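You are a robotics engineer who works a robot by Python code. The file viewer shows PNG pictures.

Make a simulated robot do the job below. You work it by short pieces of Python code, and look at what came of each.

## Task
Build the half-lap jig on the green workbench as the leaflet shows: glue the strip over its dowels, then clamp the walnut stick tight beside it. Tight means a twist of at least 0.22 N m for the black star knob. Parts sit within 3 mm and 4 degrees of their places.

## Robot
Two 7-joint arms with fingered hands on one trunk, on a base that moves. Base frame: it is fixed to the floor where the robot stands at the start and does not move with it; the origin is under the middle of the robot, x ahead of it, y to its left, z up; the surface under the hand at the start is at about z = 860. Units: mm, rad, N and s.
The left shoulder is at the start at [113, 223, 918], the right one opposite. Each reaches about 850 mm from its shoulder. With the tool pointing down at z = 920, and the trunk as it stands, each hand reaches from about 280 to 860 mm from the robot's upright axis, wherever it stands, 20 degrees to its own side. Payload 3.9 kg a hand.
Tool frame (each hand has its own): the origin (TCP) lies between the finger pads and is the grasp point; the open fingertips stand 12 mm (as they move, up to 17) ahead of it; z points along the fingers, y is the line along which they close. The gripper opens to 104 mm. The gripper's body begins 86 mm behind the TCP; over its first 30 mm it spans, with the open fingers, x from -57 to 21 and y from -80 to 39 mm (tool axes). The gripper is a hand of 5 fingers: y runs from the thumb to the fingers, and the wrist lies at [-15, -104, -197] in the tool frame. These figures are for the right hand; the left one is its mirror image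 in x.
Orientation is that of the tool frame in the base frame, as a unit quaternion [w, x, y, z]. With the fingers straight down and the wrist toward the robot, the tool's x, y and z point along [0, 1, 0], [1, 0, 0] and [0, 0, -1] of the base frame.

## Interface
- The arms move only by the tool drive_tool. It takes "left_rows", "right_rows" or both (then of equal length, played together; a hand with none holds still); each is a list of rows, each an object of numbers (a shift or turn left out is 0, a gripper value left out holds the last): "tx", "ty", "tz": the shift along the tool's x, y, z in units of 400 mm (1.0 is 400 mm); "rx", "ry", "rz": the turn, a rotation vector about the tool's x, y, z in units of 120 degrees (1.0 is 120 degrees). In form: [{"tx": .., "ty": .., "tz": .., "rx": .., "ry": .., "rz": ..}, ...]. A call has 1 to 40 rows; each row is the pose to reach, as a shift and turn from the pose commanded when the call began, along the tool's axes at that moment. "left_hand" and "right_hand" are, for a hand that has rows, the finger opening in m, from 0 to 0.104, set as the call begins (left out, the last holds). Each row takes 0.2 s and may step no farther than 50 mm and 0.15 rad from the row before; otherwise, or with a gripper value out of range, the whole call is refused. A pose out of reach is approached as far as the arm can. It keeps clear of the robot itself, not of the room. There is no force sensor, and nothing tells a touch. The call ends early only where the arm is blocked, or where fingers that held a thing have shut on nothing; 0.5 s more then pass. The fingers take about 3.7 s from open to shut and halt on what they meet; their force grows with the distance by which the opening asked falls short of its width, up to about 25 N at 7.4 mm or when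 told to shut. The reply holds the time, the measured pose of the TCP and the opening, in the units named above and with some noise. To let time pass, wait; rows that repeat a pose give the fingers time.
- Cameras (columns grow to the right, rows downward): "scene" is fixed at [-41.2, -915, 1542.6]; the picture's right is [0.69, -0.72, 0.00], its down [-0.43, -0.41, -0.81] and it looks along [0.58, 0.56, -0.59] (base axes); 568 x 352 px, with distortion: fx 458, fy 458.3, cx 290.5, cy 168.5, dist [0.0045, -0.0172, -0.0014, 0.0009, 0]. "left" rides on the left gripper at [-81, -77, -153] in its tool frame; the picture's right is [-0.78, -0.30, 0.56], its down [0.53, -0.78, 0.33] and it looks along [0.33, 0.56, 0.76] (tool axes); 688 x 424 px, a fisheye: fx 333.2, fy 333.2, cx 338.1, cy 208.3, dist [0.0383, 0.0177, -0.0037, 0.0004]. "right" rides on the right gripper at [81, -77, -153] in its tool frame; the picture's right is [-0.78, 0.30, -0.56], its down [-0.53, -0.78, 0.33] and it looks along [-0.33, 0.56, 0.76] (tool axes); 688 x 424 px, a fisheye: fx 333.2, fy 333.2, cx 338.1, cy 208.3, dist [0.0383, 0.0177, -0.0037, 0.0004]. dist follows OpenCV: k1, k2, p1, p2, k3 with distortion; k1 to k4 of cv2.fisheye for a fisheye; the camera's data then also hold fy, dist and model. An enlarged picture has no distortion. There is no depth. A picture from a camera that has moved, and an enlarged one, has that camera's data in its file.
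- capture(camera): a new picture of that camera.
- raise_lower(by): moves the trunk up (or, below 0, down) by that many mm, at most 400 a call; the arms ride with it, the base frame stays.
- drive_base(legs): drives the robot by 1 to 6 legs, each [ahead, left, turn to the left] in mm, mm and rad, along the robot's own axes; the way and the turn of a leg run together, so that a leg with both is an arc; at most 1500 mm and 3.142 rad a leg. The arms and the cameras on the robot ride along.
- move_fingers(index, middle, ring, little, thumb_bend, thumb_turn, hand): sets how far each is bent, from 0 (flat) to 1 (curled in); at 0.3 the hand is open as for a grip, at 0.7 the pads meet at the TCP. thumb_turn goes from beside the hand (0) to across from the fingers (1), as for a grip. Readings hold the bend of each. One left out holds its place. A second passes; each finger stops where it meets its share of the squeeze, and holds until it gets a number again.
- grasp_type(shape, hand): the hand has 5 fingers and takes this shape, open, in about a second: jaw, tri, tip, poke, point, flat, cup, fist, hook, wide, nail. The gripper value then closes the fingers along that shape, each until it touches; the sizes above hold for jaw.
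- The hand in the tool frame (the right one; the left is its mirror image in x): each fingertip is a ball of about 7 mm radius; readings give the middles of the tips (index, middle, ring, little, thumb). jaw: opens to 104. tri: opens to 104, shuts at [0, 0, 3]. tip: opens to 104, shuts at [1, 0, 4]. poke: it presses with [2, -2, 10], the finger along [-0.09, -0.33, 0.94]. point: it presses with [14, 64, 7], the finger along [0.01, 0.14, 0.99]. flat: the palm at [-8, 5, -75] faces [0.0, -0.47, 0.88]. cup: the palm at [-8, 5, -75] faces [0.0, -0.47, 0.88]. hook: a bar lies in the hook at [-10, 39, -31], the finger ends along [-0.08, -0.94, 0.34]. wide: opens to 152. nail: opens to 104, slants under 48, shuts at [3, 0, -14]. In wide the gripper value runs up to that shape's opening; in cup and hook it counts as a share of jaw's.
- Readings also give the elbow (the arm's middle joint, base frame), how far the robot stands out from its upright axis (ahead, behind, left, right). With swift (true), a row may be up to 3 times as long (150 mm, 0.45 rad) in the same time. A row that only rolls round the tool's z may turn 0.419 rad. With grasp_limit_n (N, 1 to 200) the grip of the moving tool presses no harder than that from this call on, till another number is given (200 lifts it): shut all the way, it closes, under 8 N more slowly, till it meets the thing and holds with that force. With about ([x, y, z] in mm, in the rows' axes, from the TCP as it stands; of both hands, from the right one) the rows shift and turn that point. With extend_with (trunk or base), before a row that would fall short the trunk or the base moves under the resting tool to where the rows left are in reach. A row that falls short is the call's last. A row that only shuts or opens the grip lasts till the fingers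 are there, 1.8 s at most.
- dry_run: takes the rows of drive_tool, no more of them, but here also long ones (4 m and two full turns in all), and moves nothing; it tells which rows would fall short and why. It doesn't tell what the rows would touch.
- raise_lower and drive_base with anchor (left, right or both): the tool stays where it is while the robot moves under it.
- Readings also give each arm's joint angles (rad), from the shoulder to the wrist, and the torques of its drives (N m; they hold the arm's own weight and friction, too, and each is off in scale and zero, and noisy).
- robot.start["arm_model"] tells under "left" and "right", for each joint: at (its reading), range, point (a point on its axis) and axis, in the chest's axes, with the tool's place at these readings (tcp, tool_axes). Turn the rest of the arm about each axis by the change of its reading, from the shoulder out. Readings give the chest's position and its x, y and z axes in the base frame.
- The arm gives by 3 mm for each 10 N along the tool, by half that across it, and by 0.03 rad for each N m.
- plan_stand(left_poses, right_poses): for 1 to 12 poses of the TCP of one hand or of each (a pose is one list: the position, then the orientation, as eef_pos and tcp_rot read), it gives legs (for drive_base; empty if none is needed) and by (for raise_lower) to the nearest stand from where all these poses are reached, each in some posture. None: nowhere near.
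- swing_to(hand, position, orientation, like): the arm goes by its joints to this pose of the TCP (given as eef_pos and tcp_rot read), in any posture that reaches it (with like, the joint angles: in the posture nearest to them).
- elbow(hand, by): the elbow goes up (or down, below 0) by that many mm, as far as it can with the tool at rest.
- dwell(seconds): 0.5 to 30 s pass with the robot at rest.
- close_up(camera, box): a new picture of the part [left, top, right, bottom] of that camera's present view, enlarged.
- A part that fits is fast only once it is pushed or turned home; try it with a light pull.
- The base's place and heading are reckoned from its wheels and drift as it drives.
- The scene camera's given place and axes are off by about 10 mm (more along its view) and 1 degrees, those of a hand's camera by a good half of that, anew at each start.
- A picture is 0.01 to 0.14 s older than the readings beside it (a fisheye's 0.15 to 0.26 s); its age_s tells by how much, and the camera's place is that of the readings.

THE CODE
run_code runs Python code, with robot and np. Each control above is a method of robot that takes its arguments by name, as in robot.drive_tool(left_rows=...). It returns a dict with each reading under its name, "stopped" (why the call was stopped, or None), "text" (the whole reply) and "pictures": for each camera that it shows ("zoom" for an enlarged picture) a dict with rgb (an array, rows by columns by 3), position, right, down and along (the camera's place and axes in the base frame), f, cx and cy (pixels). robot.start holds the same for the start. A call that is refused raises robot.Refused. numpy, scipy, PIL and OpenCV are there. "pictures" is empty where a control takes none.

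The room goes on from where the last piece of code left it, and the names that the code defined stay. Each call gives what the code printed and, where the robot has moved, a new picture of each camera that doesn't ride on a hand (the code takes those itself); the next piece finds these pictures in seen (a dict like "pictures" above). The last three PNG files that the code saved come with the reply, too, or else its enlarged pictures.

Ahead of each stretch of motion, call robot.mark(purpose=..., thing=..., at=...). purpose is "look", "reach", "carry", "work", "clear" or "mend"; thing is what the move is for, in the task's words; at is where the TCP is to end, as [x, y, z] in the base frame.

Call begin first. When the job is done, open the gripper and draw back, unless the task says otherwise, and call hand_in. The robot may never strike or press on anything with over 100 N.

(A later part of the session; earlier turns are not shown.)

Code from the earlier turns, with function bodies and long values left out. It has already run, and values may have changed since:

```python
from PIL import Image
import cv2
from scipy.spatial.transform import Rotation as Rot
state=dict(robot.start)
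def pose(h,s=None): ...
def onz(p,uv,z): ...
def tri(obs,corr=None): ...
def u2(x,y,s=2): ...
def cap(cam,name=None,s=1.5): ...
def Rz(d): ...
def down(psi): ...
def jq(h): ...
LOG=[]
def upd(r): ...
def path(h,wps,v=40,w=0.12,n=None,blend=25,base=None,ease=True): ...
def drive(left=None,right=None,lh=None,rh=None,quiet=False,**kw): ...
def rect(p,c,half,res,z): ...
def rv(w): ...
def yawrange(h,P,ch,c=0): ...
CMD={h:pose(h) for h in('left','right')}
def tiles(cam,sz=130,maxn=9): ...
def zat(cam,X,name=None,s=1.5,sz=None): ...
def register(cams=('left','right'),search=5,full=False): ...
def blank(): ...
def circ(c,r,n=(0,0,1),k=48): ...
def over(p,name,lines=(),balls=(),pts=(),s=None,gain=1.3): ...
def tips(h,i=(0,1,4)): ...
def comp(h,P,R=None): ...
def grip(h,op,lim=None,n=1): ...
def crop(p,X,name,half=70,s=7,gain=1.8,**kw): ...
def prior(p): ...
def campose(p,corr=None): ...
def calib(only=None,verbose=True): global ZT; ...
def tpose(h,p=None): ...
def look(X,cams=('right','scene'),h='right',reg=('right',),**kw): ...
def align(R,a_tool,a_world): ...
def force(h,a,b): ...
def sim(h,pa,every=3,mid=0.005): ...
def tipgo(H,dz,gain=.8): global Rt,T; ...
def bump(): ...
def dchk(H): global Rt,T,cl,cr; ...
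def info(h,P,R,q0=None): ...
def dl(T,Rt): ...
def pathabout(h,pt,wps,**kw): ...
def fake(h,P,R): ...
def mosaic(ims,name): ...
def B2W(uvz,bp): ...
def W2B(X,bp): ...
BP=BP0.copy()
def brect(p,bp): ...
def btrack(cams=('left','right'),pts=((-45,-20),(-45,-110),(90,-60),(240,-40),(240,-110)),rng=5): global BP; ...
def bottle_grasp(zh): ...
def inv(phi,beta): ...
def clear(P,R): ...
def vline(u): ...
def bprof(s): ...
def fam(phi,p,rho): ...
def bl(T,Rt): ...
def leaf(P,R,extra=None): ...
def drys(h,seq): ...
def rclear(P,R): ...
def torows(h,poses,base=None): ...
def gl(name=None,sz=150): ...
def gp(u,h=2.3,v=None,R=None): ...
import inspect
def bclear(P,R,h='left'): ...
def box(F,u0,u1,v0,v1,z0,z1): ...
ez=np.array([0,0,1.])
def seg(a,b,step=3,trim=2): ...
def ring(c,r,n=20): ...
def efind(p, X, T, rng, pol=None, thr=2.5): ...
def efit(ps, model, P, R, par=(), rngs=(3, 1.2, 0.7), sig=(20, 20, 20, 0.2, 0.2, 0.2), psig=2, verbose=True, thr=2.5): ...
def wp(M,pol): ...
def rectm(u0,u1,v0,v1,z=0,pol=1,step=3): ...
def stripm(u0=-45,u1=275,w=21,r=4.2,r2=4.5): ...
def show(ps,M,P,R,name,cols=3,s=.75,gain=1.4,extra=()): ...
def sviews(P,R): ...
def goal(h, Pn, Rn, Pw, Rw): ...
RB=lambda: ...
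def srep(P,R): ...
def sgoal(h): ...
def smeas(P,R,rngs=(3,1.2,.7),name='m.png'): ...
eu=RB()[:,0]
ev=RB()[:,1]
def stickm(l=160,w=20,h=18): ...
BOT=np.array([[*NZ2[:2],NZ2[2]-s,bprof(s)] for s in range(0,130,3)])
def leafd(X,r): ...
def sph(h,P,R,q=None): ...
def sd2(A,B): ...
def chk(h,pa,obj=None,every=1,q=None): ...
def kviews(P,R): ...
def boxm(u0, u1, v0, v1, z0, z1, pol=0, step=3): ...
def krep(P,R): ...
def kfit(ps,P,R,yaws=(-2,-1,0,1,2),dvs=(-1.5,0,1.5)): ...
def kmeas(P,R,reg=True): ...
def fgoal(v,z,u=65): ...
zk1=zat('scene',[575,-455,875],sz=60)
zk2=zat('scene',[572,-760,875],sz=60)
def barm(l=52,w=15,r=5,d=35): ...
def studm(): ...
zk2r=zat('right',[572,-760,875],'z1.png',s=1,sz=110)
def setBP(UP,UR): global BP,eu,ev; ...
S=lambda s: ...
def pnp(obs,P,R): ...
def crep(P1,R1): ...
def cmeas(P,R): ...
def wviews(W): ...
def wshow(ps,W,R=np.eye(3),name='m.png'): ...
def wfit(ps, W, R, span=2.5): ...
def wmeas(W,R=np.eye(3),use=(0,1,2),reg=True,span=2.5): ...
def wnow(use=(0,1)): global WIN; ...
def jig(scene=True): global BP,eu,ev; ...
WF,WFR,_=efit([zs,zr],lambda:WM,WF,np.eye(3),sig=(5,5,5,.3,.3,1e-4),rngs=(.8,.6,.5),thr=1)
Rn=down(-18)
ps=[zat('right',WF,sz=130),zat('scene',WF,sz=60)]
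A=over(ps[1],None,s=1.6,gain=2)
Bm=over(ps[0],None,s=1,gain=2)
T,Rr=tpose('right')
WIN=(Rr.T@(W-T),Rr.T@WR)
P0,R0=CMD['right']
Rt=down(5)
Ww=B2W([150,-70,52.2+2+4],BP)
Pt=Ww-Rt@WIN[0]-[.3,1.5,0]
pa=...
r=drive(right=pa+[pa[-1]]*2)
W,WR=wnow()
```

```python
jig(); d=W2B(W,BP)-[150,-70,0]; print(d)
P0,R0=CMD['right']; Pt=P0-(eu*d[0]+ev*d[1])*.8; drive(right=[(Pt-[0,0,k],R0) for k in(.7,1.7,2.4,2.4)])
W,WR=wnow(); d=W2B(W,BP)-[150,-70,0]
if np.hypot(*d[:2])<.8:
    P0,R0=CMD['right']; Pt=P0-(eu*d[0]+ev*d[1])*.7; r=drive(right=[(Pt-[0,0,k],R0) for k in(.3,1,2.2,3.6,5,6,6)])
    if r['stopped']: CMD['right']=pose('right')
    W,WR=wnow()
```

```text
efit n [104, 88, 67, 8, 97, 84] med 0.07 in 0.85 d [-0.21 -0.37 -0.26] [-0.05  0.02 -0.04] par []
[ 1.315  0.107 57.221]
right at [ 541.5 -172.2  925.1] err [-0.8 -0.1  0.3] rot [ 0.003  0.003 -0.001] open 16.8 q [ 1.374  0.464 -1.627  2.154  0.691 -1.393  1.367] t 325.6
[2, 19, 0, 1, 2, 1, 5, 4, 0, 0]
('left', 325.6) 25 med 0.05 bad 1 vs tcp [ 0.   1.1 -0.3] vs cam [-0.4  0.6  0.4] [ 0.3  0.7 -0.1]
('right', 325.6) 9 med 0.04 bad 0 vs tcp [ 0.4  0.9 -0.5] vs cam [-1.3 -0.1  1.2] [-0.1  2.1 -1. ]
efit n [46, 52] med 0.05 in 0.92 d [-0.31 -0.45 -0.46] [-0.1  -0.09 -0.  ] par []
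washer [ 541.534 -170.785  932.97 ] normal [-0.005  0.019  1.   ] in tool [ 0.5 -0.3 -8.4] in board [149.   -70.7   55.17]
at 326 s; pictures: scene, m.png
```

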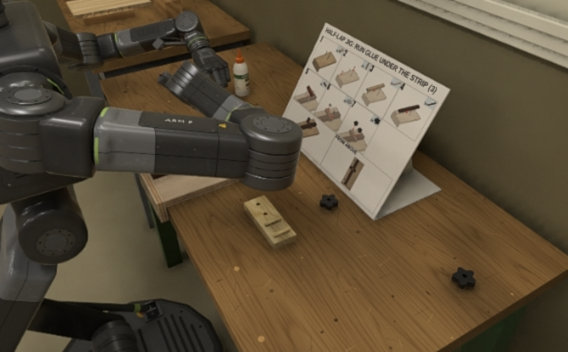

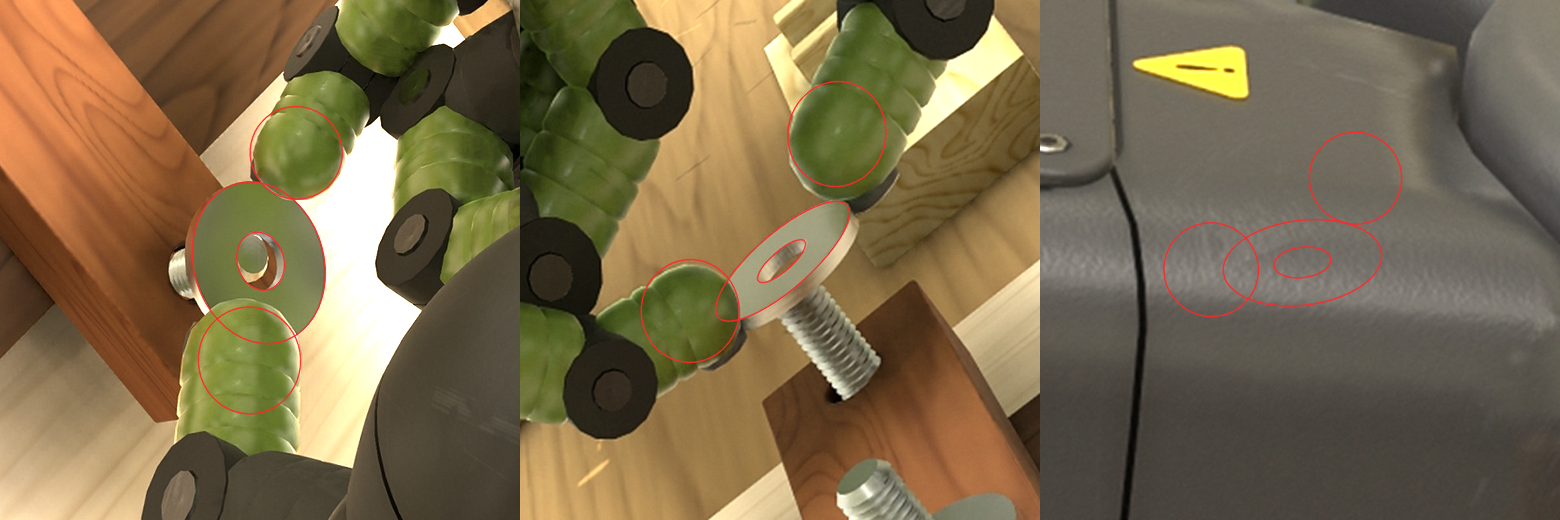

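```python
P0,R0=CMD['right']; Pt=P0+eu*.65+ev*.55; r=drive(right=[(Pt-[0,0,k],R0) for k in(0,.4,1.2,2.4,3.8,5,6,6)])
if r['stopped']: CMD['right']=pose('right')
W,WR=wnow()
```

```text
right at [ 543.2 -171.6  918.4] err [ 0.1  0.2 -0.4] rot [ 0.003  0.003 -0.001] open 16.8 q [ 1.361  0.463 -1.634  2.147  0.675 -1.384  1.367] t 327.6
[1, 18, 0, 1, 2, 1, 4, 0]
('left', 327.6) 23 med 0.04 bad 1 vs tcp [-0.1  1.1 -0.3] vs cam [-0.3  0.5  0.3] [ 0.4  0.7 -0. ]
('right', 327.6) 4 med 0.05 bad 0 vs tcp [ 0.1  0.4 -0.1] vs cam [-0.1 -0.2  0.9] [ 1.   0.3 -1. ]
efit n [44, 51] med 0.04 in 0.86 d [-0.2  -0.51 -0.52] [0.2 0.4 0. ] par []
washer [ 542.894 -170.613  927.036] normal [0.001 0.018 1.   ] in tool [ 0.7 -0.4 -8.7] in board [150.24 -70.13  49.24]
at 328 s; pictures: scene, m.png
```

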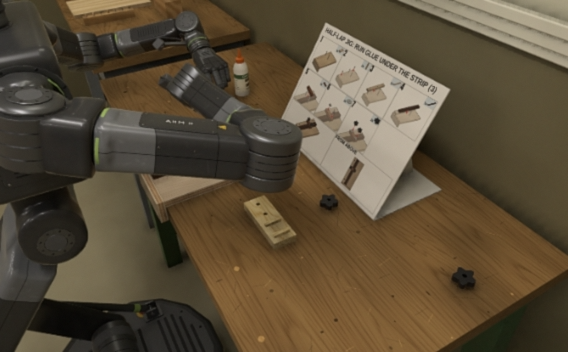

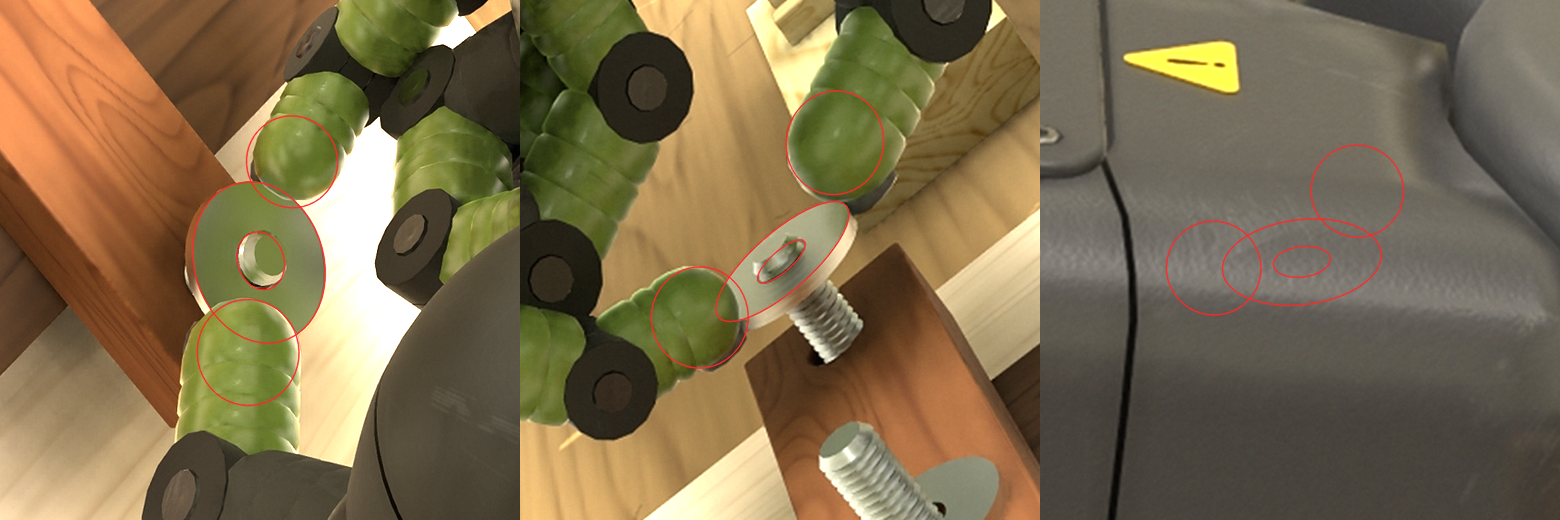

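```python
P0,R0=CMD['right']; r=drive(right=[(P0-[0,0,d],R0) for d in(2,4.5,7,8.5)],quiet=True)
if r['stopped']: CMD['right']=pose('right')
robot.mark(purpose='clear',thing='washer',at=[float(v) for v in P0+[0,0,45]])
grip('right',36)
W,WR=wmeas(B2W([150,-70,36.2],BP),use=(0,1))
N2,e=tri([(zk2r,np.array([404,333.])),(zk2,u2(1114-738,1143-913,1.3))]); print(N2,e)
im,ok=rect(zk2r,N2,30,.08,N2[2]); im2,ok=rect(zk2,N2,30,.08,N2[2]); N1=onz(zk1,u2(343,1117-913,1.3),N2[2]); print(N1); im3,ok=rect(zk1,N1,30,.08,N1[2]); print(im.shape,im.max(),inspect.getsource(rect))
Image.fromarray(cv2.resize(np.clip(np.hstack([im,im2,im3])*2.5,0,255).astype(np.uint8),None,fx=.7,fy=.7)).save('m2.png')
```

```text
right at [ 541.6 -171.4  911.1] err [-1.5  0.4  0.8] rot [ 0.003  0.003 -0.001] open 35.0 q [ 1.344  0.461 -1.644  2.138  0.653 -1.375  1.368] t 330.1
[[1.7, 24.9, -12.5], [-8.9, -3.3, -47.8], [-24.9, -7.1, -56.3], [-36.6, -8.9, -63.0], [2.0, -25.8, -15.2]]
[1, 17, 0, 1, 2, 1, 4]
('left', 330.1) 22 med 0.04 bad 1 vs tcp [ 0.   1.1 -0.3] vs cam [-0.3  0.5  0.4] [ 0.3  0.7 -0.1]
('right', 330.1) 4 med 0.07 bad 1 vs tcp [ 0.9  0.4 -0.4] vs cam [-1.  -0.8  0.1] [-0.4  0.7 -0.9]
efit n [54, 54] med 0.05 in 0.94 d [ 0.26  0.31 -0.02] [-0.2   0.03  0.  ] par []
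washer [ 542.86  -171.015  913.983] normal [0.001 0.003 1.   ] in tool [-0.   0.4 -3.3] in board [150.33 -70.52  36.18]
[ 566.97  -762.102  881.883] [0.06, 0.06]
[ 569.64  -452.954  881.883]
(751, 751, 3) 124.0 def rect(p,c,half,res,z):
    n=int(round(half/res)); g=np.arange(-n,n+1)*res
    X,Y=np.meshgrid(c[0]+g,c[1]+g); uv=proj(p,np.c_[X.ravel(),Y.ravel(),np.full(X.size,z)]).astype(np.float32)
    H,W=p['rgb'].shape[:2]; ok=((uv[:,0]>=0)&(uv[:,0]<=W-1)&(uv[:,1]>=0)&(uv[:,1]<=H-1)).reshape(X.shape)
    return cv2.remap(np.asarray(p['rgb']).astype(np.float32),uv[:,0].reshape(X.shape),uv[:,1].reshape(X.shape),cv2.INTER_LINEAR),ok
at 330 s; pictures: scene, m.png, m2.png
```

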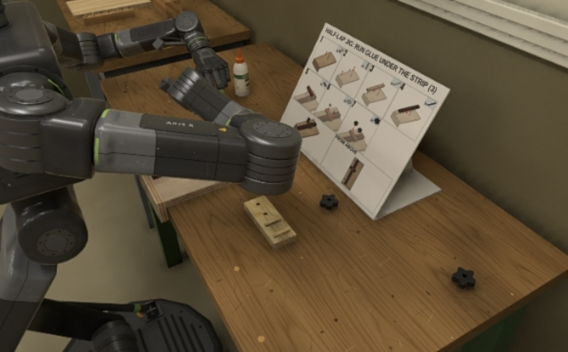

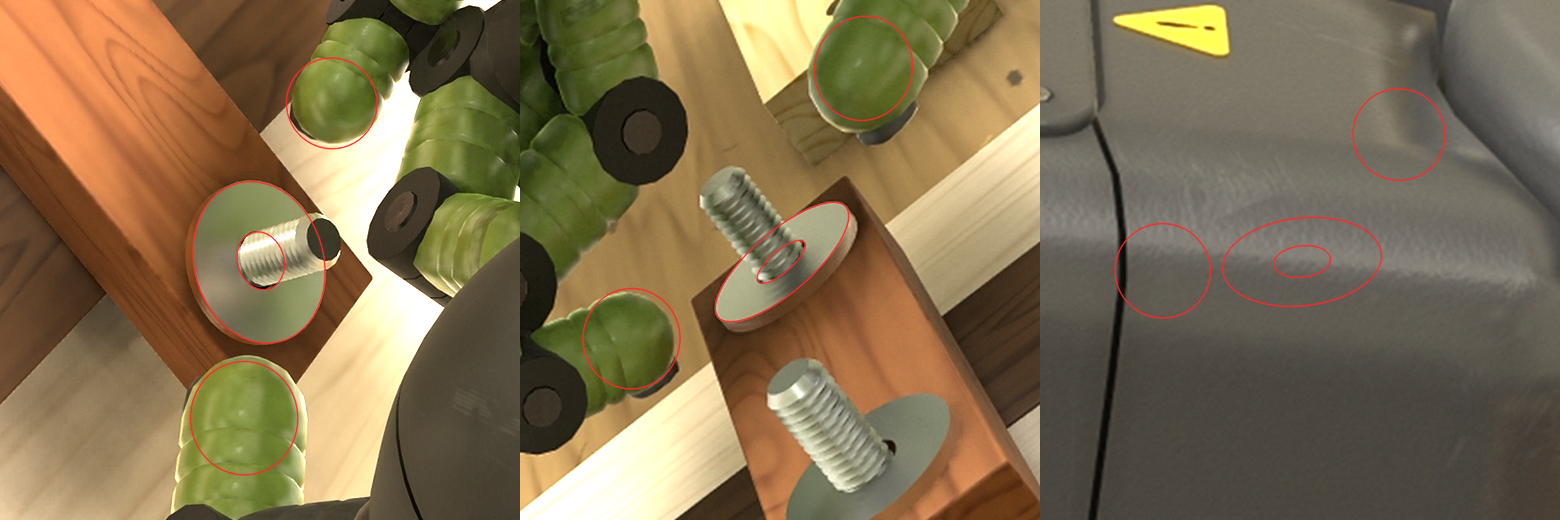

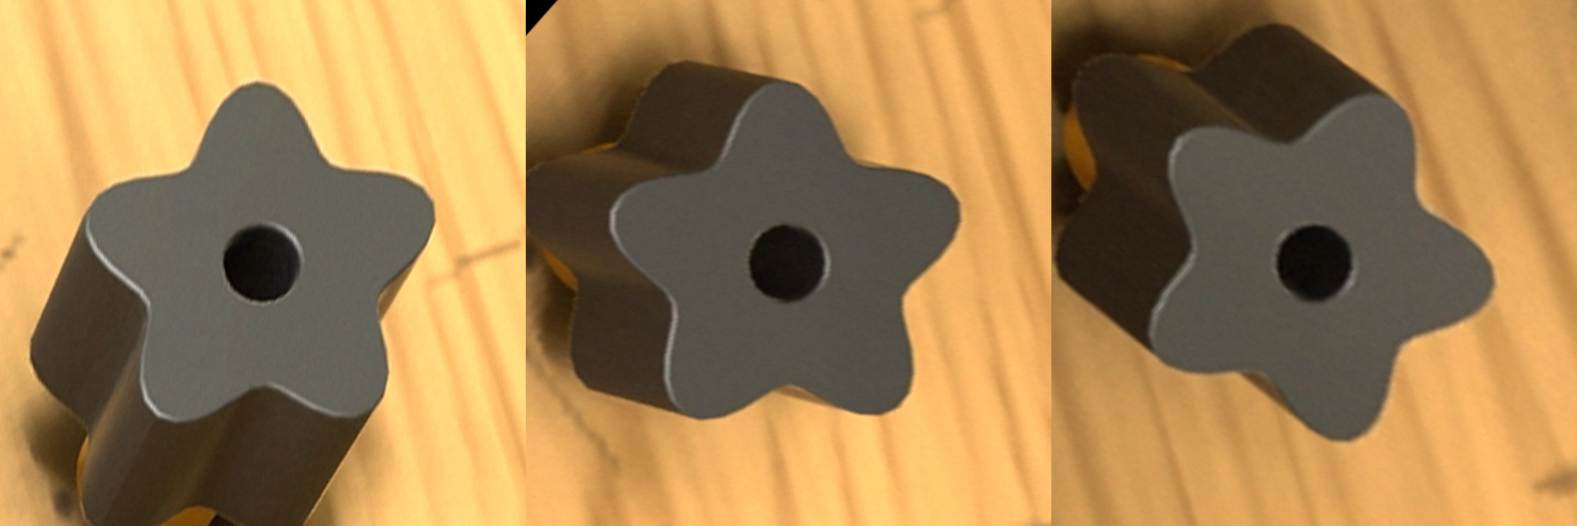

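```python
def starpts(Rt=20.6,Rn_=13.9,p=.62,n=100):
    a=np.arange(n)*2*np.pi/n; c=(1+np.cos(5*a))/2; f=(np.sqrt(c+.03)**(2*p)-np.sqrt(.03)**(2*p))/(np.sqrt(1.03)**(2*p)-np.sqrt(.03)**(2*p)); r=Rn_+(Rt-Rn_)*f
    X=np.c_[r*np.cos(a),r*np.sin(a),0*a]; T=np.roll(X,-1,0)-np.roll(X,1,0); return np.c_[X,T/np.linalg.norm(T,axis=1)[:,None],0*a]
def knobm(Rt=20.6,Rn_=13.9,p=.62,r=4.4): return np.r_[starpts(Rt,Rn_,p),wp(ring([0,0,0],r,20),-1)]
N2,NR2,npar=efit([zk2r,zk2],knobm,N2,Rz(52.4),(20.6,13.9,.62,4.4),sig=(3,3,3,1e-4,1e-4,.1),psig=.5,rngs=(1,.6,.4),thr=.8); a2=Rot.from_matrix(NR2).as_euler('ZYX',True)[0]; print(N2,a2)
NM=knobm(*npar)
N1,NR1,_=efit([zk1],lambda:NM,N1,Rz(7.5),sig=(3,3,.01,1e-4,1e-4,.1),rngs=(1,.6,.4),thr=.8); a1=Rot.from_matrix(NR1).as_euler('ZYX',True)[0]; print(N1,a1)
P0,R0=CMD['right']; Rg1=down(a1+72)
pa=path('right',[(P0+[0,0,45],R0),(N1+[-15,25,75],Rg1),(N1+[-5,0,50],Rg1)],v=34,blend=22); q=chk('right',pa+[(N1-[0,0,3],Rg1)],every=4)
S1=B2W([150,0,52.2+22+3],BP)
pb=path('right',[(N1+[0,0,60],Rg1),(S1+[-20,-100,30],down(140)),(S1+[0,0,20],down(160)),(S1,down(160))],base=(N1,Rg1)); q=chk('right',pb,every=4,q=q)
pc=[(S1-[0,0,10],down(a)) for a in np.arange(160,-57,-12.)]; q=chk('right',pc,every=2,q=q)
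print(drys('right',pa[::3]+[(N1,Rg1)]+pb[::2]+pc))
```

```text
efit n [119, 120] med 0.05 in 1.00 d [-0.04  0.11 -0.16] [-0.    0.    0.16] par [20.85 14.04  1.02  4.31]
[ 566.862 -762.066  881.722] 52.55707624457525
efit n [118] med 0.05 in 1.00 d [-0.18 -0.01 -0.  ] [-0.    0.   -0.84] par []
[ 569.466 -452.984  881.883] 6.661191468473798
0 [ 543. -172.  915.] q [ 1.35  0.47 -1.64  2.14  0.66 -1.38  1.36] e 0.0 elb 1127 | bot 288 arm 415 leaf 132 other 124 stud 12
4 [ 545. -216.  956.] q [ 1.44  0.67 -1.57  2.17  0.89 -1.16  1.  ] e 0.0 elb 1160 | bot 318 arm 462 leaf 135 other 158 stud 36
8 [ 549. -309.  956.] q [ 1.48  0.93 -1.59  1.97  1.5  -0.85 -0.06] e 0.0 elb 1177 | bot 386 arm 534 leaf 107 other 235 stud 104
12 [ 553. -401.  957.] q [ 1.41  0.95 -1.45  1.59  2.01 -1.17 -1.04] e 0.0 elb 1166 | bot 460 arm 604 leaf 87 other 322 stud 181
16 [ 564. -453.  932.] q [ 1.34  0.88 -1.4   1.32  2.06 -1.34 -1.36] e 0.0 elb 1150 | bot 496 arm 635 leaf 56 other 370 stud 226
17 [ 569. -453.  879.] q [ 1.25  0.84 -1.4   1.23  2.04 -1.28 -1.44] e 0.0 elb 1126 | bot 493 arm 621 leaf 26 other 374 stud 223
0 [ 569. -453.  887.] q [ 1.26  0.84 -1.39  1.24  2.03 -1.29 -1.43] e 0.0 elb 1129 | bot 493 arm 623 leaf 30 other 373 stud 223
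4 [ 565. -409.  949.] q [ 1.35  0.81 -1.34  1.36  2.03 -1.44 -1.38] e 0.0 elb 1147 | bot 451 arm 592 leaf 82 other 319 stud 187
8 [ 554. -302.  968.] q [ 1.39  0.59 -1.36  1.43  2.04 -1.59 -1.49] e 0.0 elb 1148 | bot 364 arm 478 leaf 120 other 209 stud 98
12 [ 547. -192.  983.] q [ 1.45  0.27 -1.41  1.36  2.06 -1.73 -1.64] e 0.0 elb 1158 | bot 310 arm 351 leaf 143 other 126 stud 46
16 [ 564. -104.  960.] q [ 1.46 -0.08 -1.5   1.05  2.03 -1.81 -1.9 ] e 0.0 elb 1160 | bot 224 arm 238 leaf 139 other 64 stud 27
17 [ 564. -104.  955.] q [ 1.46 -0.08 -1.51  1.05  2.03 -1.8  -1.91] e 0.0 elb 1158 | bot 221 arm 235 leaf 136 other 64 stud 23
0 [ 564. -104.  945.] q [ 1.45 -0.08 -1.53  1.05  2.02 -1.79 -1.92] e 0.0 elb 1154 | bot 216 arm 230 leaf 131 other 58 stud 17
2 [ 564. -104.  945.] q [ 1.42  0.07 -1.49  1.22  2.03 -1.55 -1.54] e 0.0 elb 1145 | bot 237 arm 268 leaf 135 other 44 stud 17
4 [ 564. -104.  945.] q [ 1.4   0.21 -1.48  1.43  1.95 -1.29 -1.14] e 0.0 elb 1140 | bot 218 arm 307 leaf 155 other 24 stud 17
6 [ 564. -104.  945.] q [ 1.41  0.32 -1.52  1.64  1.77 -1.03 -0.64] e 0.0 elb 1145 | bot 208 arm 341 leaf 162 other 25 stud 17
8 [ 564. -104.  945.] q [ 1.47  0.38 -1.61  1.83  1.42 -0.87  0.02] e 0.0 elb 1162 | bot 212 arm 365 leaf 147 other 44 stud 17
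10 [ 564. -104.  945.] q [ 1.47  0.37 -1.63  1.96  1.02 -0.99  0.72] e 0.0 elb 1161 | bot 227 arm 378 leaf 141 other 38 stud 17
12 [ 564. -104.  945.] q [ 1.44  0.29 -1.61  2.01  0.8  -1.3   1.23] e 0.0 elb 1150 | bot 225 arm 378 leaf 143 other 45 stud 17
14 [ 564. -104.  945.] q [ 1.42  0.16 -1.6   1.98  0.74 -1.63  1.63] e 0.0 elb 1142 | bot 233 arm 365 leaf 153 other 61 stud 17
16 [ 564. -104.  945.] q [ 1.4   0.02 -1.59  1.86  0.79 -1.89  1.98] e 0.0 elb 1138 | bot 247 arm 340 leaf 150 other 79 stud 17
18 [ 564. -104.  945.] q [ 1.52 -0.1  -1.69  1.69  1.06 -1.97  2.4 ] e 0.0 elb 1174 | bot 225 arm 306 leaf 153 other 61 stud 17
every row is in reach
at 330 s; pictures: scene
```

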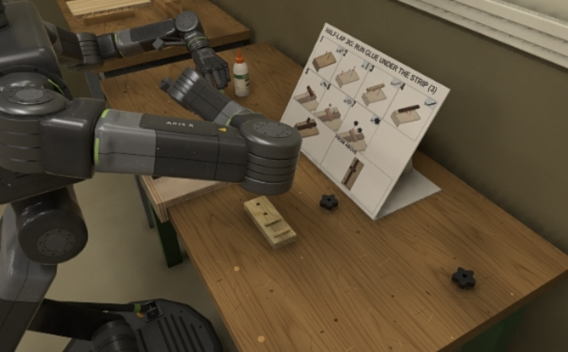

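```python
robot.mark(purpose='reach',thing='black star knob',at=[float(v) for v in N1-[0,0,2.5]])
PLc,RLc=CMD['left']; pl_=path('left',[(PLc+ev*25,RLc)],n=6); pl_+=[pl_[-1]]*(len(pa)-6); print(sd2(sph('left',*pl_[-1],jq('left')),BOT))
drive(right=pa,left=pl_,rh=46)
r=robot.grasp_type(shape='tri',hand='right'); upd(r)
pa=path('right',[(N1+[-.5,-1.5,20],Rg1)],n=9); drive(right=pa+[pa[-1]],rh=58,grasp_limit_n=12); print(state['right_fingertips'])
def nviews(N): return [zat('right',N,sz=190),zat('left',N-[0,0,8],sz=110),zat('scene',N,sz=60)]
def nshow(ps,N,R,name='m.png'):
    ims=[]
    for p in ps:
        C=campose(p)[0]; half=int(min(48*p['f']/np.linalg.norm(N-C),p['rgb'].shape[0]//2)); L=N+NM[:100,:3]@R.T
        im=crop(p,N-[0,0,8],None,half=half,s=260/half,gain=2,lines=[np.r_[L,L[:1]],circ(N,4.3,R[:,2]),circ(N-R[:,2]*22,10,R[:,2])])['im']; ims.append(cv2.resize(im,(520,520)))
    Image.fromarray(np.hstack(ims)).save(name)
register(); ps=nviews(N1); N1,NR1,_=efit(ps,lambda:NM,N1,NR1,sig=(3,3,.5,1e-4,1e-4,.1),rngs=(1.2,.6,.4),thr=.8); nshow(ps,N1,NR1); print(N1,Rg1.T@(tpose('right')[0]-N1))
```

```text
74.02797425227908
left at [652.4  30.2 929.2] err [-0.4  3.9  1.4] rot [ 0.005 -0.    -0.003] open 47.0 q [ 0.618  0.913 -0.524  1.562  2.005 -1.393 -1.276] t 334.5
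right at [ 563.8 -455.   932.8] err [-0.7 -2.   0.9] rot [-0.002 -0.002 -0.   ] open 46.2 q [ 1.403  0.895 -1.491  1.328  2.103 -1.302 -1.372] t 334.5
right at [ 567.4 -454.3  902.1] err [-1.6  0.2  0.2] rot [-0.002 -0.002 -0.   ] open 58.3 q [ 1.346  0.862 -1.487  1.276  2.091 -1.271 -1.419] t 337.7
[[9.2, 35.9, 3.6], [-8.9, 35.5, 3.7], [-23.6, -7.2, -55.6], [-37.0, -8.0, -62.2], [0.3, -37.3, 3.4]]
[11, 23, 0, 2, 2, 1, 2, 9, 5, 2, 0, 1, 3, 0, 1]
('left', 337.7) 41 med 0.05 bad 0 vs tcp [-0.4 -0.3 -0.2] vs cam [-0.1 -0.3  0.4] [-0.4 -0.6 -0.1]
('right', 337.7) 21 med 0.06 bad 0 vs tcp [ 0.6  1.2 -0.8] vs cam [-0.7 -0.1  1.2] [-0.2 -0.1  1. ]
efit n [117, 104, 68] med 0.06 in 1.00 d [ 0.21  0.24 -0.19] [-0.   -0.    0.09] par []
[ 569.647 -452.724  881.696] [  1.584  -0.664 -19.637]
at 338 s; pictures: scene, m.png
```

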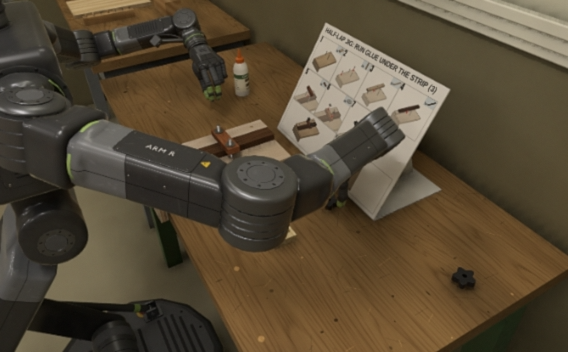

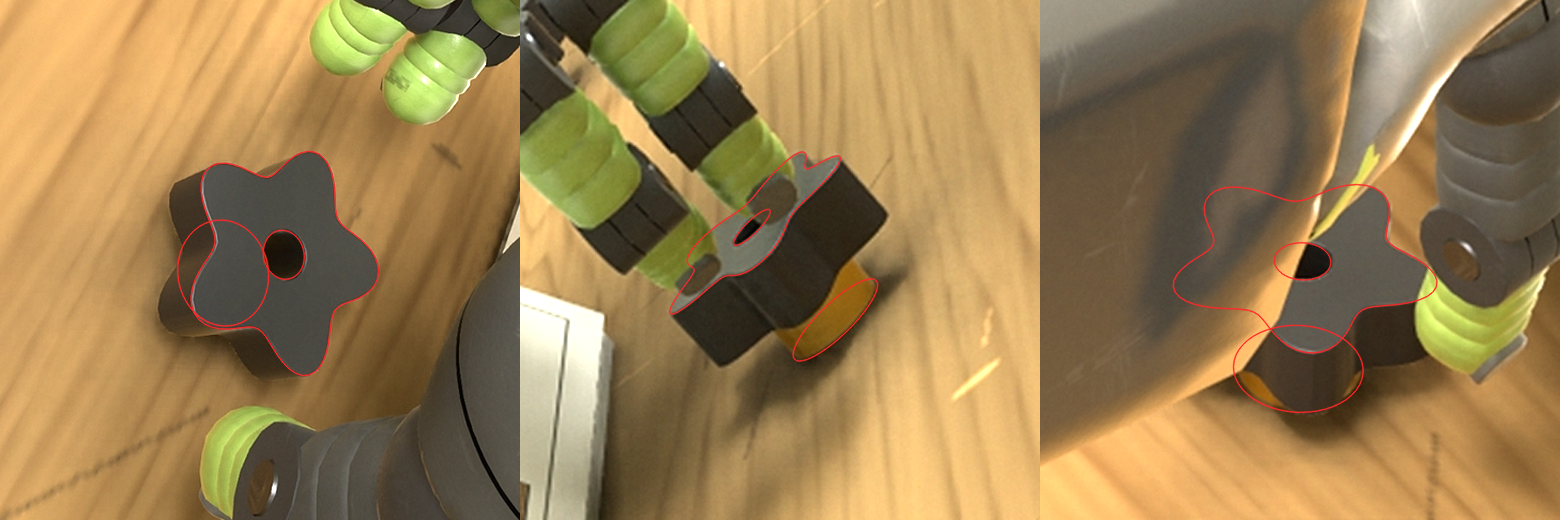

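```python
G1=N1+Rg1@[0,1.4,2.6]; Pc,_=comp('right',G1); Pc+=Rg1[:,0]*.4
pa=path('right',[(Pc+[0,0,12],Rg1),(Pc,Rg1)],n=5,blend=3); drive(right=pa+[pa[-1]]); register(('right',)); d=Rg1.T@(tpose('right')[0]-G1); print(d)
if abs(d).max()>1.3: drive(right=[(Pc-Rg1@d*.7,Rg1)],rh=52)
grip('right',0,12)
def nmeas(N,R,use=(0,1),rngs=(2.5,1.2,.5),reg=True,sig=(5,5,5,.2,.2,.3)):
    global NIN
    if reg: register()
    ps=nviews(N); N,R,_=efit([ps[i] for i in use],lambda:NM,N,R,sig=sig,rngs=rngs,thr=.8); nshow(ps,N,R); T,Rr=tpose('right'); NIN=(Rr.T@(N-T),Rr.T@R)
    print('knob top in board',W2B(N,BP).round(2),'bottom',W2B(N-R[:,2]*22,BP).round(2),'ypr',Rot.from_matrix(R).as_euler('ZYX',True).round(1),'axis',(RB().T@R[:,2]).round(3),'in tool',NIN[0].round(1),'yaw vs tool %.1f'%np.degrees(np.arctan2(NIN[1][0,0],NIN[1][1,0]))); return N,R
N,NR=nmeas(N1,Rz(a1+72),use=(0,1))
```

```text
right at [ 569.5 -450.6  879.2] err [-1.   2.1 -0.4] rot [-0.002 -0.002 -0.   ] open 58.3 q [ 1.304  0.843 -1.485  1.251  2.079 -1.243 -1.445] t 339.0
[2, 5, 1, 0, 1, 2, 2]
('right', 339.0) 13 med 0.07 bad 1 vs tcp [-0.1 -0.8  1.6] vs cam [-0.3 -0.9  2.7] [0.  2.2 0.1]
[ 0.523 -0.148 -1.737]
right at [ 569.8 -452.1  878.2] err [-1.1  0.6 -0.2] rot [-0.002 -0.002 -0.   ] open 52.9 q [ 1.302  0.84  -1.485  1.244  2.079 -1.243 -1.449] t 339.7
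right at [ 569.3 -452.3  878.1] err [-1.6  0.4 -0.3] rot [-0.002 -0.002 -0.   ] open 27.4 q [ 1.302  0.841 -1.485  1.246  2.079 -1.243 -1.449] t 341.4
[[9.1, 19.3, 4.4], [-9.3, 22.0, 3.5], [-24.9, -7.0, -60.8], [-36.2, -6.4, -66.6], [0.6, -20.9, 3.1]]
[10, 23, 0, 2, 2, 1, 2, 9, 1, 5, 0, 0, 2, 0, 1]
('left', 341.4) 40 med 0.05 bad 0 vs tcp [-0.4 -0.3 -0.3] vs cam [ 0.  -0.4  0.3] [-0.4 -0.5 -0. ]
('right', 341.4) 18 med 0.06 bad 0 vs tcp [ 0.4  0.6 -0.5] vs cam [-0.4  0.3  1.3] [0.6 0.  0.5]
efit n [110, 75] med 0.09 in 0.82 d [ 1.22 -0.49  0.14] [ 0.31  0.83 -2.73] par []
knob top in board [ 261.69 -329.55    4.03] bottom [ 261.59 -329.88  -17.96] ypr [75.9  0.8  0.3] axis [0.004 0.015 1.   ] in tool [-0.6  0.2 -4.2] yaw vs tool -2.8
at 341 s; pictures: scene, m.png
```

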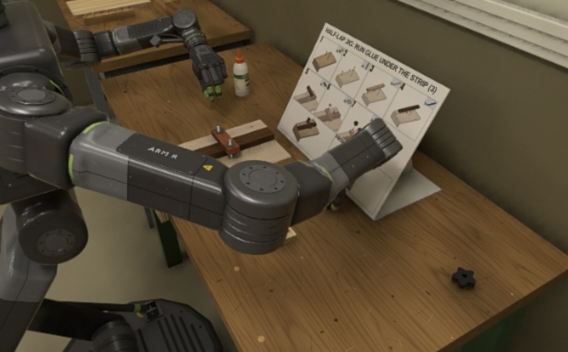

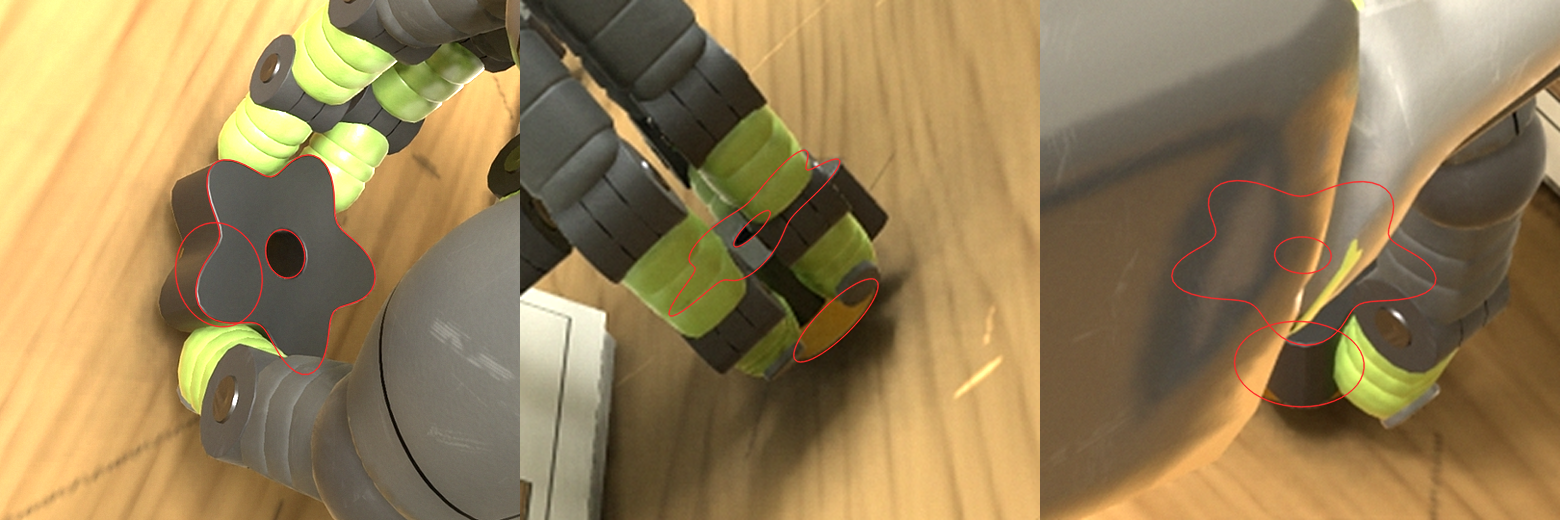

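```python
P0,R0=CMD['right']; Rt=down(160); Pt=B2W([150,0,52.2+22+5],BP)-Rt@NIN[0]-[0,1,0]
robot.mark(purpose='carry',thing='black star knob',at=[float(v) for v in Pt-[0,0,8]])
pa=path('right',[(P0+[-8,0,55],R0),(Pt+[-20,-110,25],down(140)),(Pt+[0,0,18],Rt),(Pt,Rt)],v=30,blend=20); r=drive(right=pa+[pa[-1]]*2)
if r['stopped']: CMD['right']=pose('right')
def nnow(**k):
    register(); T,Rr=tpose('right'); return nmeas(T+Rr@NIN[0],Rr@NIN[1],reg=False,**k)
N,NR=nnow(); jig(); print(W2B(N-NR[:,2]*22,BP)); pl=cap('left','a_left.png')
```

```text
right at [ 565.1 -105.3  954.1] err [1.1 0.1 1.3] rot [ 0.002 -0.006 -0.004] open 25.8 q [ 1.478 -0.066 -1.543  1.065  2.054 -1.778 -1.913] t 346.5
[17, 3, 2, 18, 2, 1, 3, 2, 6, 2]
('left', 346.5) 48 med 0.09 bad 0 vs tcp [ 0.8 -0.5 -0.8] vs cam [ 0.3  0.6 -0.3] [-0.4  0.2 -0.2]
('right', 346.5) 8 med 0.06 bad 0 vs tcp [ 0.3  0.6 -0.4] vs cam [0.5 0.3 0.2] [-0.4  0.9 -0.6]
efit n [110, 116] med 0.06 in 0.93 d [-0.63 -0.04  0.09] [-0.8  -0.05 -0.23] par []
knob top in board [152.07   0.17  80.15] bottom [152.43   0.36  58.16] ypr [156.7   0.9  -0.6] axis [-0.017 -0.009  1.   ] in tool [-0.7 -0.4 -4.3] yaw vs tool -3.0
efit n [104, 87, 57, 124, 97, 80] med 0.06 in 0.97 d [0.26 0.54 0.1 ] [ 0.   -0.04  0.09] par []
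[152.175  -0.404  58.158]
at 346 s; pictures: scene, m.png, a_left.png
```

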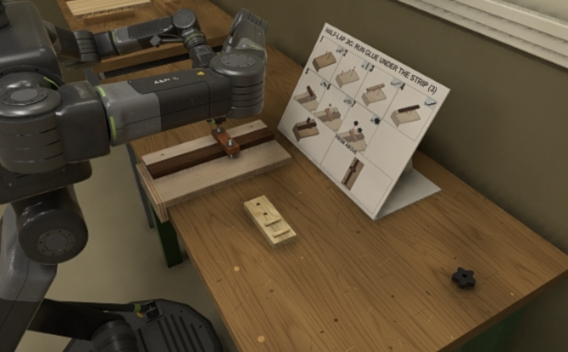

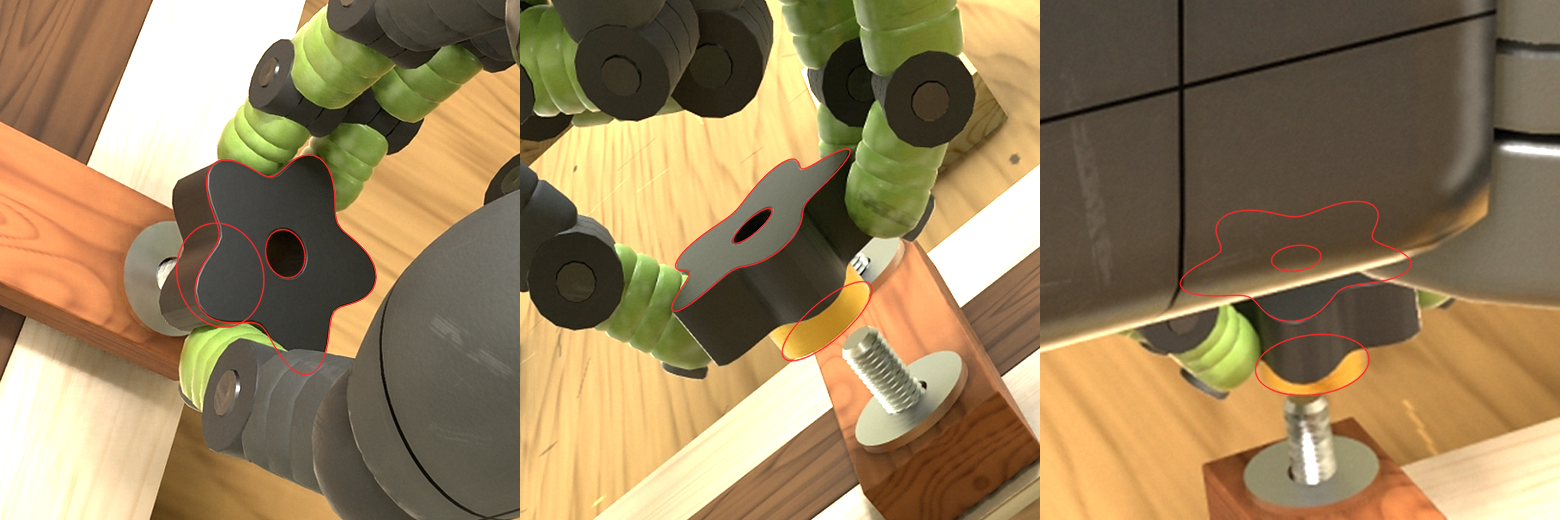

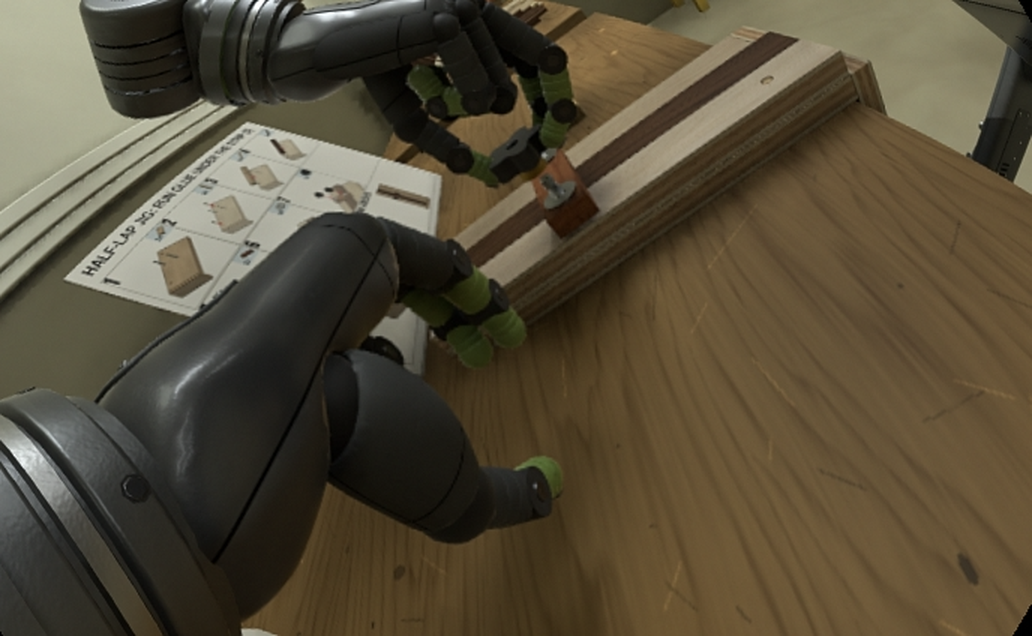

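```python
def upright(R): 
    k=np.cross(R[:,2],ez); return rv(k)@R
def ngoal(N,R,v,h,gain=.8):
    Bt=N-R[:,2]*22; Bw=B2W([150,v,h],BP); Bw[:2]=Bt[:2]+(Bw-Bt)[:2]*gain; return goal('right',Bt,R,Bw,upright(R))
Pt,Rt=ngoal(N,NR,0,53.2); drive(right=[(Pt+[0,0,d],Rt) for d in(3.5,1.5,0,0,0)])
N,NR=nnow(); d=W2B(N-NR[:,2]*22,BP)-[150,0,0]
if np.hypot(*d[:2])<1.1:
    Pt,Rt=ngoal(N,NR,0,47.5,.6); drive(right=[(Pt+[0,0,d],Rt) for d in(5,4,2.7,1.3,0,0,0)]); print(force('right',LOG[-2],LOG[-1])); N,NR=nnow(); print(tpose('right')[0]-CMD['right'][0])
```

```text
right at [ 562.6 -104.4  947.5] err [-0.1  0.1 -0.4] rot [ 0.    -0.004  0.004] open 25.9 q [ 1.464 -0.08  -1.55   1.042  2.053 -1.792 -1.923] t 347.7
[13, 2, 2, 14, 2, 1, 1, 2, 6, 5]
('left', 347.7) 37 med 0.09 bad 0 vs tcp [ 0.7 -0.6 -0.9] vs cam [ 0.2  0.4 -0.3] [-0.2 -0.1 -0.3]
('right', 347.7) 11 med 0.06 bad 0 vs tcp [ 0.3  0.2 -0. ] vs cam [-0.8 -0.   0.3] [-0.7  0.5 -0.1]
efit n [110, 113] med 0.06 in 0.94 d [ 0.08 -0.09 -0.07] [-0.21  0.03 -0.09] par []
knob top in board [149.29  -0.72  73.87] bottom [149.29  -0.7   51.87] ypr [157.1  -0.   -0.1] axis [-0.    -0.001  1.   ] in tool [-0.7 -0.3 -4.2] yaw vs tool -3.1
right at [ 562.5 -103.6  943.7] err [-0.7  0.6  0.2] rot [ 0.001 -0.004  0.004] open 27.1 q [ 1.471 -0.087 -1.574  1.028  2.068 -1.78  -1.939] t 349.2
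(array([ 0.5, -0.5,  0.3]), array([ 0.12,  0.52,  0.24, -0.01, -0.07,  0.1 ,  0.02]))
[12, 1, 2, 14, 2, 1, 1, 2, 6, 4]
('left', 349.2) 35 med 0.09 bad 0 vs tcp [ 0.9 -0.5 -1. ] vs cam [ 0.4  0.6 -0.6] [-0.3  0.2 -0.3]
('right', 349.2) 10 med 0.06 bad 0 vs tcp [ 1.5  0.5 -0.3] vs cam [ 0.2 -0.1  0.5] [-1.8  1.  -0.5]
efit n [109, 118] med 0.07 in 0.94 d [-0.21 -0.17  0.42] [0.07 0.   0.66] par []
knob top in board [150.25   0.79  70.26] bottom [150.25   0.77  48.26] ypr [157.8  -0.    0.1] axis [0.    0.001 1.   ] in tool [-0.9 -0.5 -4.6] yaw vs tool -2.4
[ 0.779  1.138 -0.094]
at 349 s; pictures: scene, m.png
```

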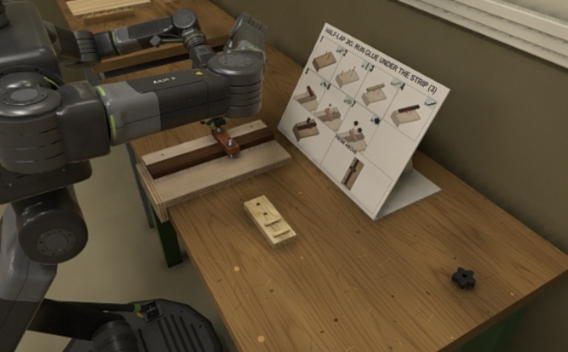

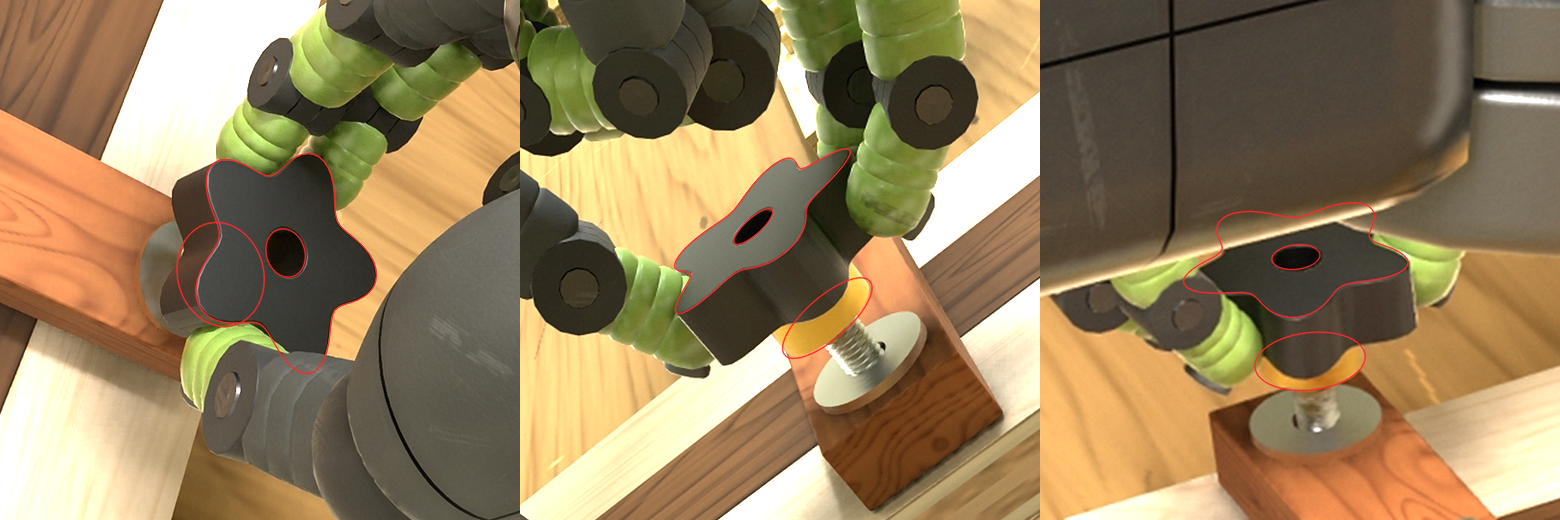

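```python
P0,R0=CMD['right']; drive(right=[(P0-ev*.4-[0,0,d],R0) for d in(1,2,2.5,2.5)]); print(force('right',LOG[-3],LOG[-1])); N,NR=nnow(); print(tpose('right')[0]-CMD['right'][0]); jig()
```

```text
right at [ 564.5 -104.4  940.1] err [ 1.4  0.2 -0.9] rot [-0.    -0.005  0.004] open 27.1 q [ 1.466 -0.084 -1.576  1.035  2.063 -1.777 -1.937] t 350.1
(array([-0.1, -0.7, -0.7]), array([-0.4 ,  0.55, -0.08, -0.02,  0.  ,  0.04,  0.03]))
[12, 1, 2, 14, 2, 1, 0, 2, 5, 4]
('left', 350.1) 34 med 0.09 bad 0 vs tcp [ 0.8 -0.6 -0.9] vs cam [ 0.3  0.5 -0.4] [-0.7 -0.2 -0.3]
('right', 350.1) 9 med 0.06 bad 0 vs tcp [-0.9  1.1  1.2] vs cam [ 0.9  0.9 -0.1] [-1.1  1.7  0.4]
efit n [109, 116] med 0.09 in 0.88 d [0.07 0.06 0.02] [-0.5   0.2   0.06] par []
knob top in board [149.84   0.43  68.12] bottom [149.93   0.6   46.13] ypr [157.8   0.2  -0.4] axis [-0.004 -0.007  1.   ] in tool [-0.9 -0.5 -4.7] yaw vs tool -2.4
[0.487 1.333 0.251]
efit n [104, 86, 56, 124, 95, 71] med 0.06 in 0.98 d [0.11 0.   0.04] [-0.   -0.05 -0.01] par []
at 350 s; pictures: scene, m.png
```

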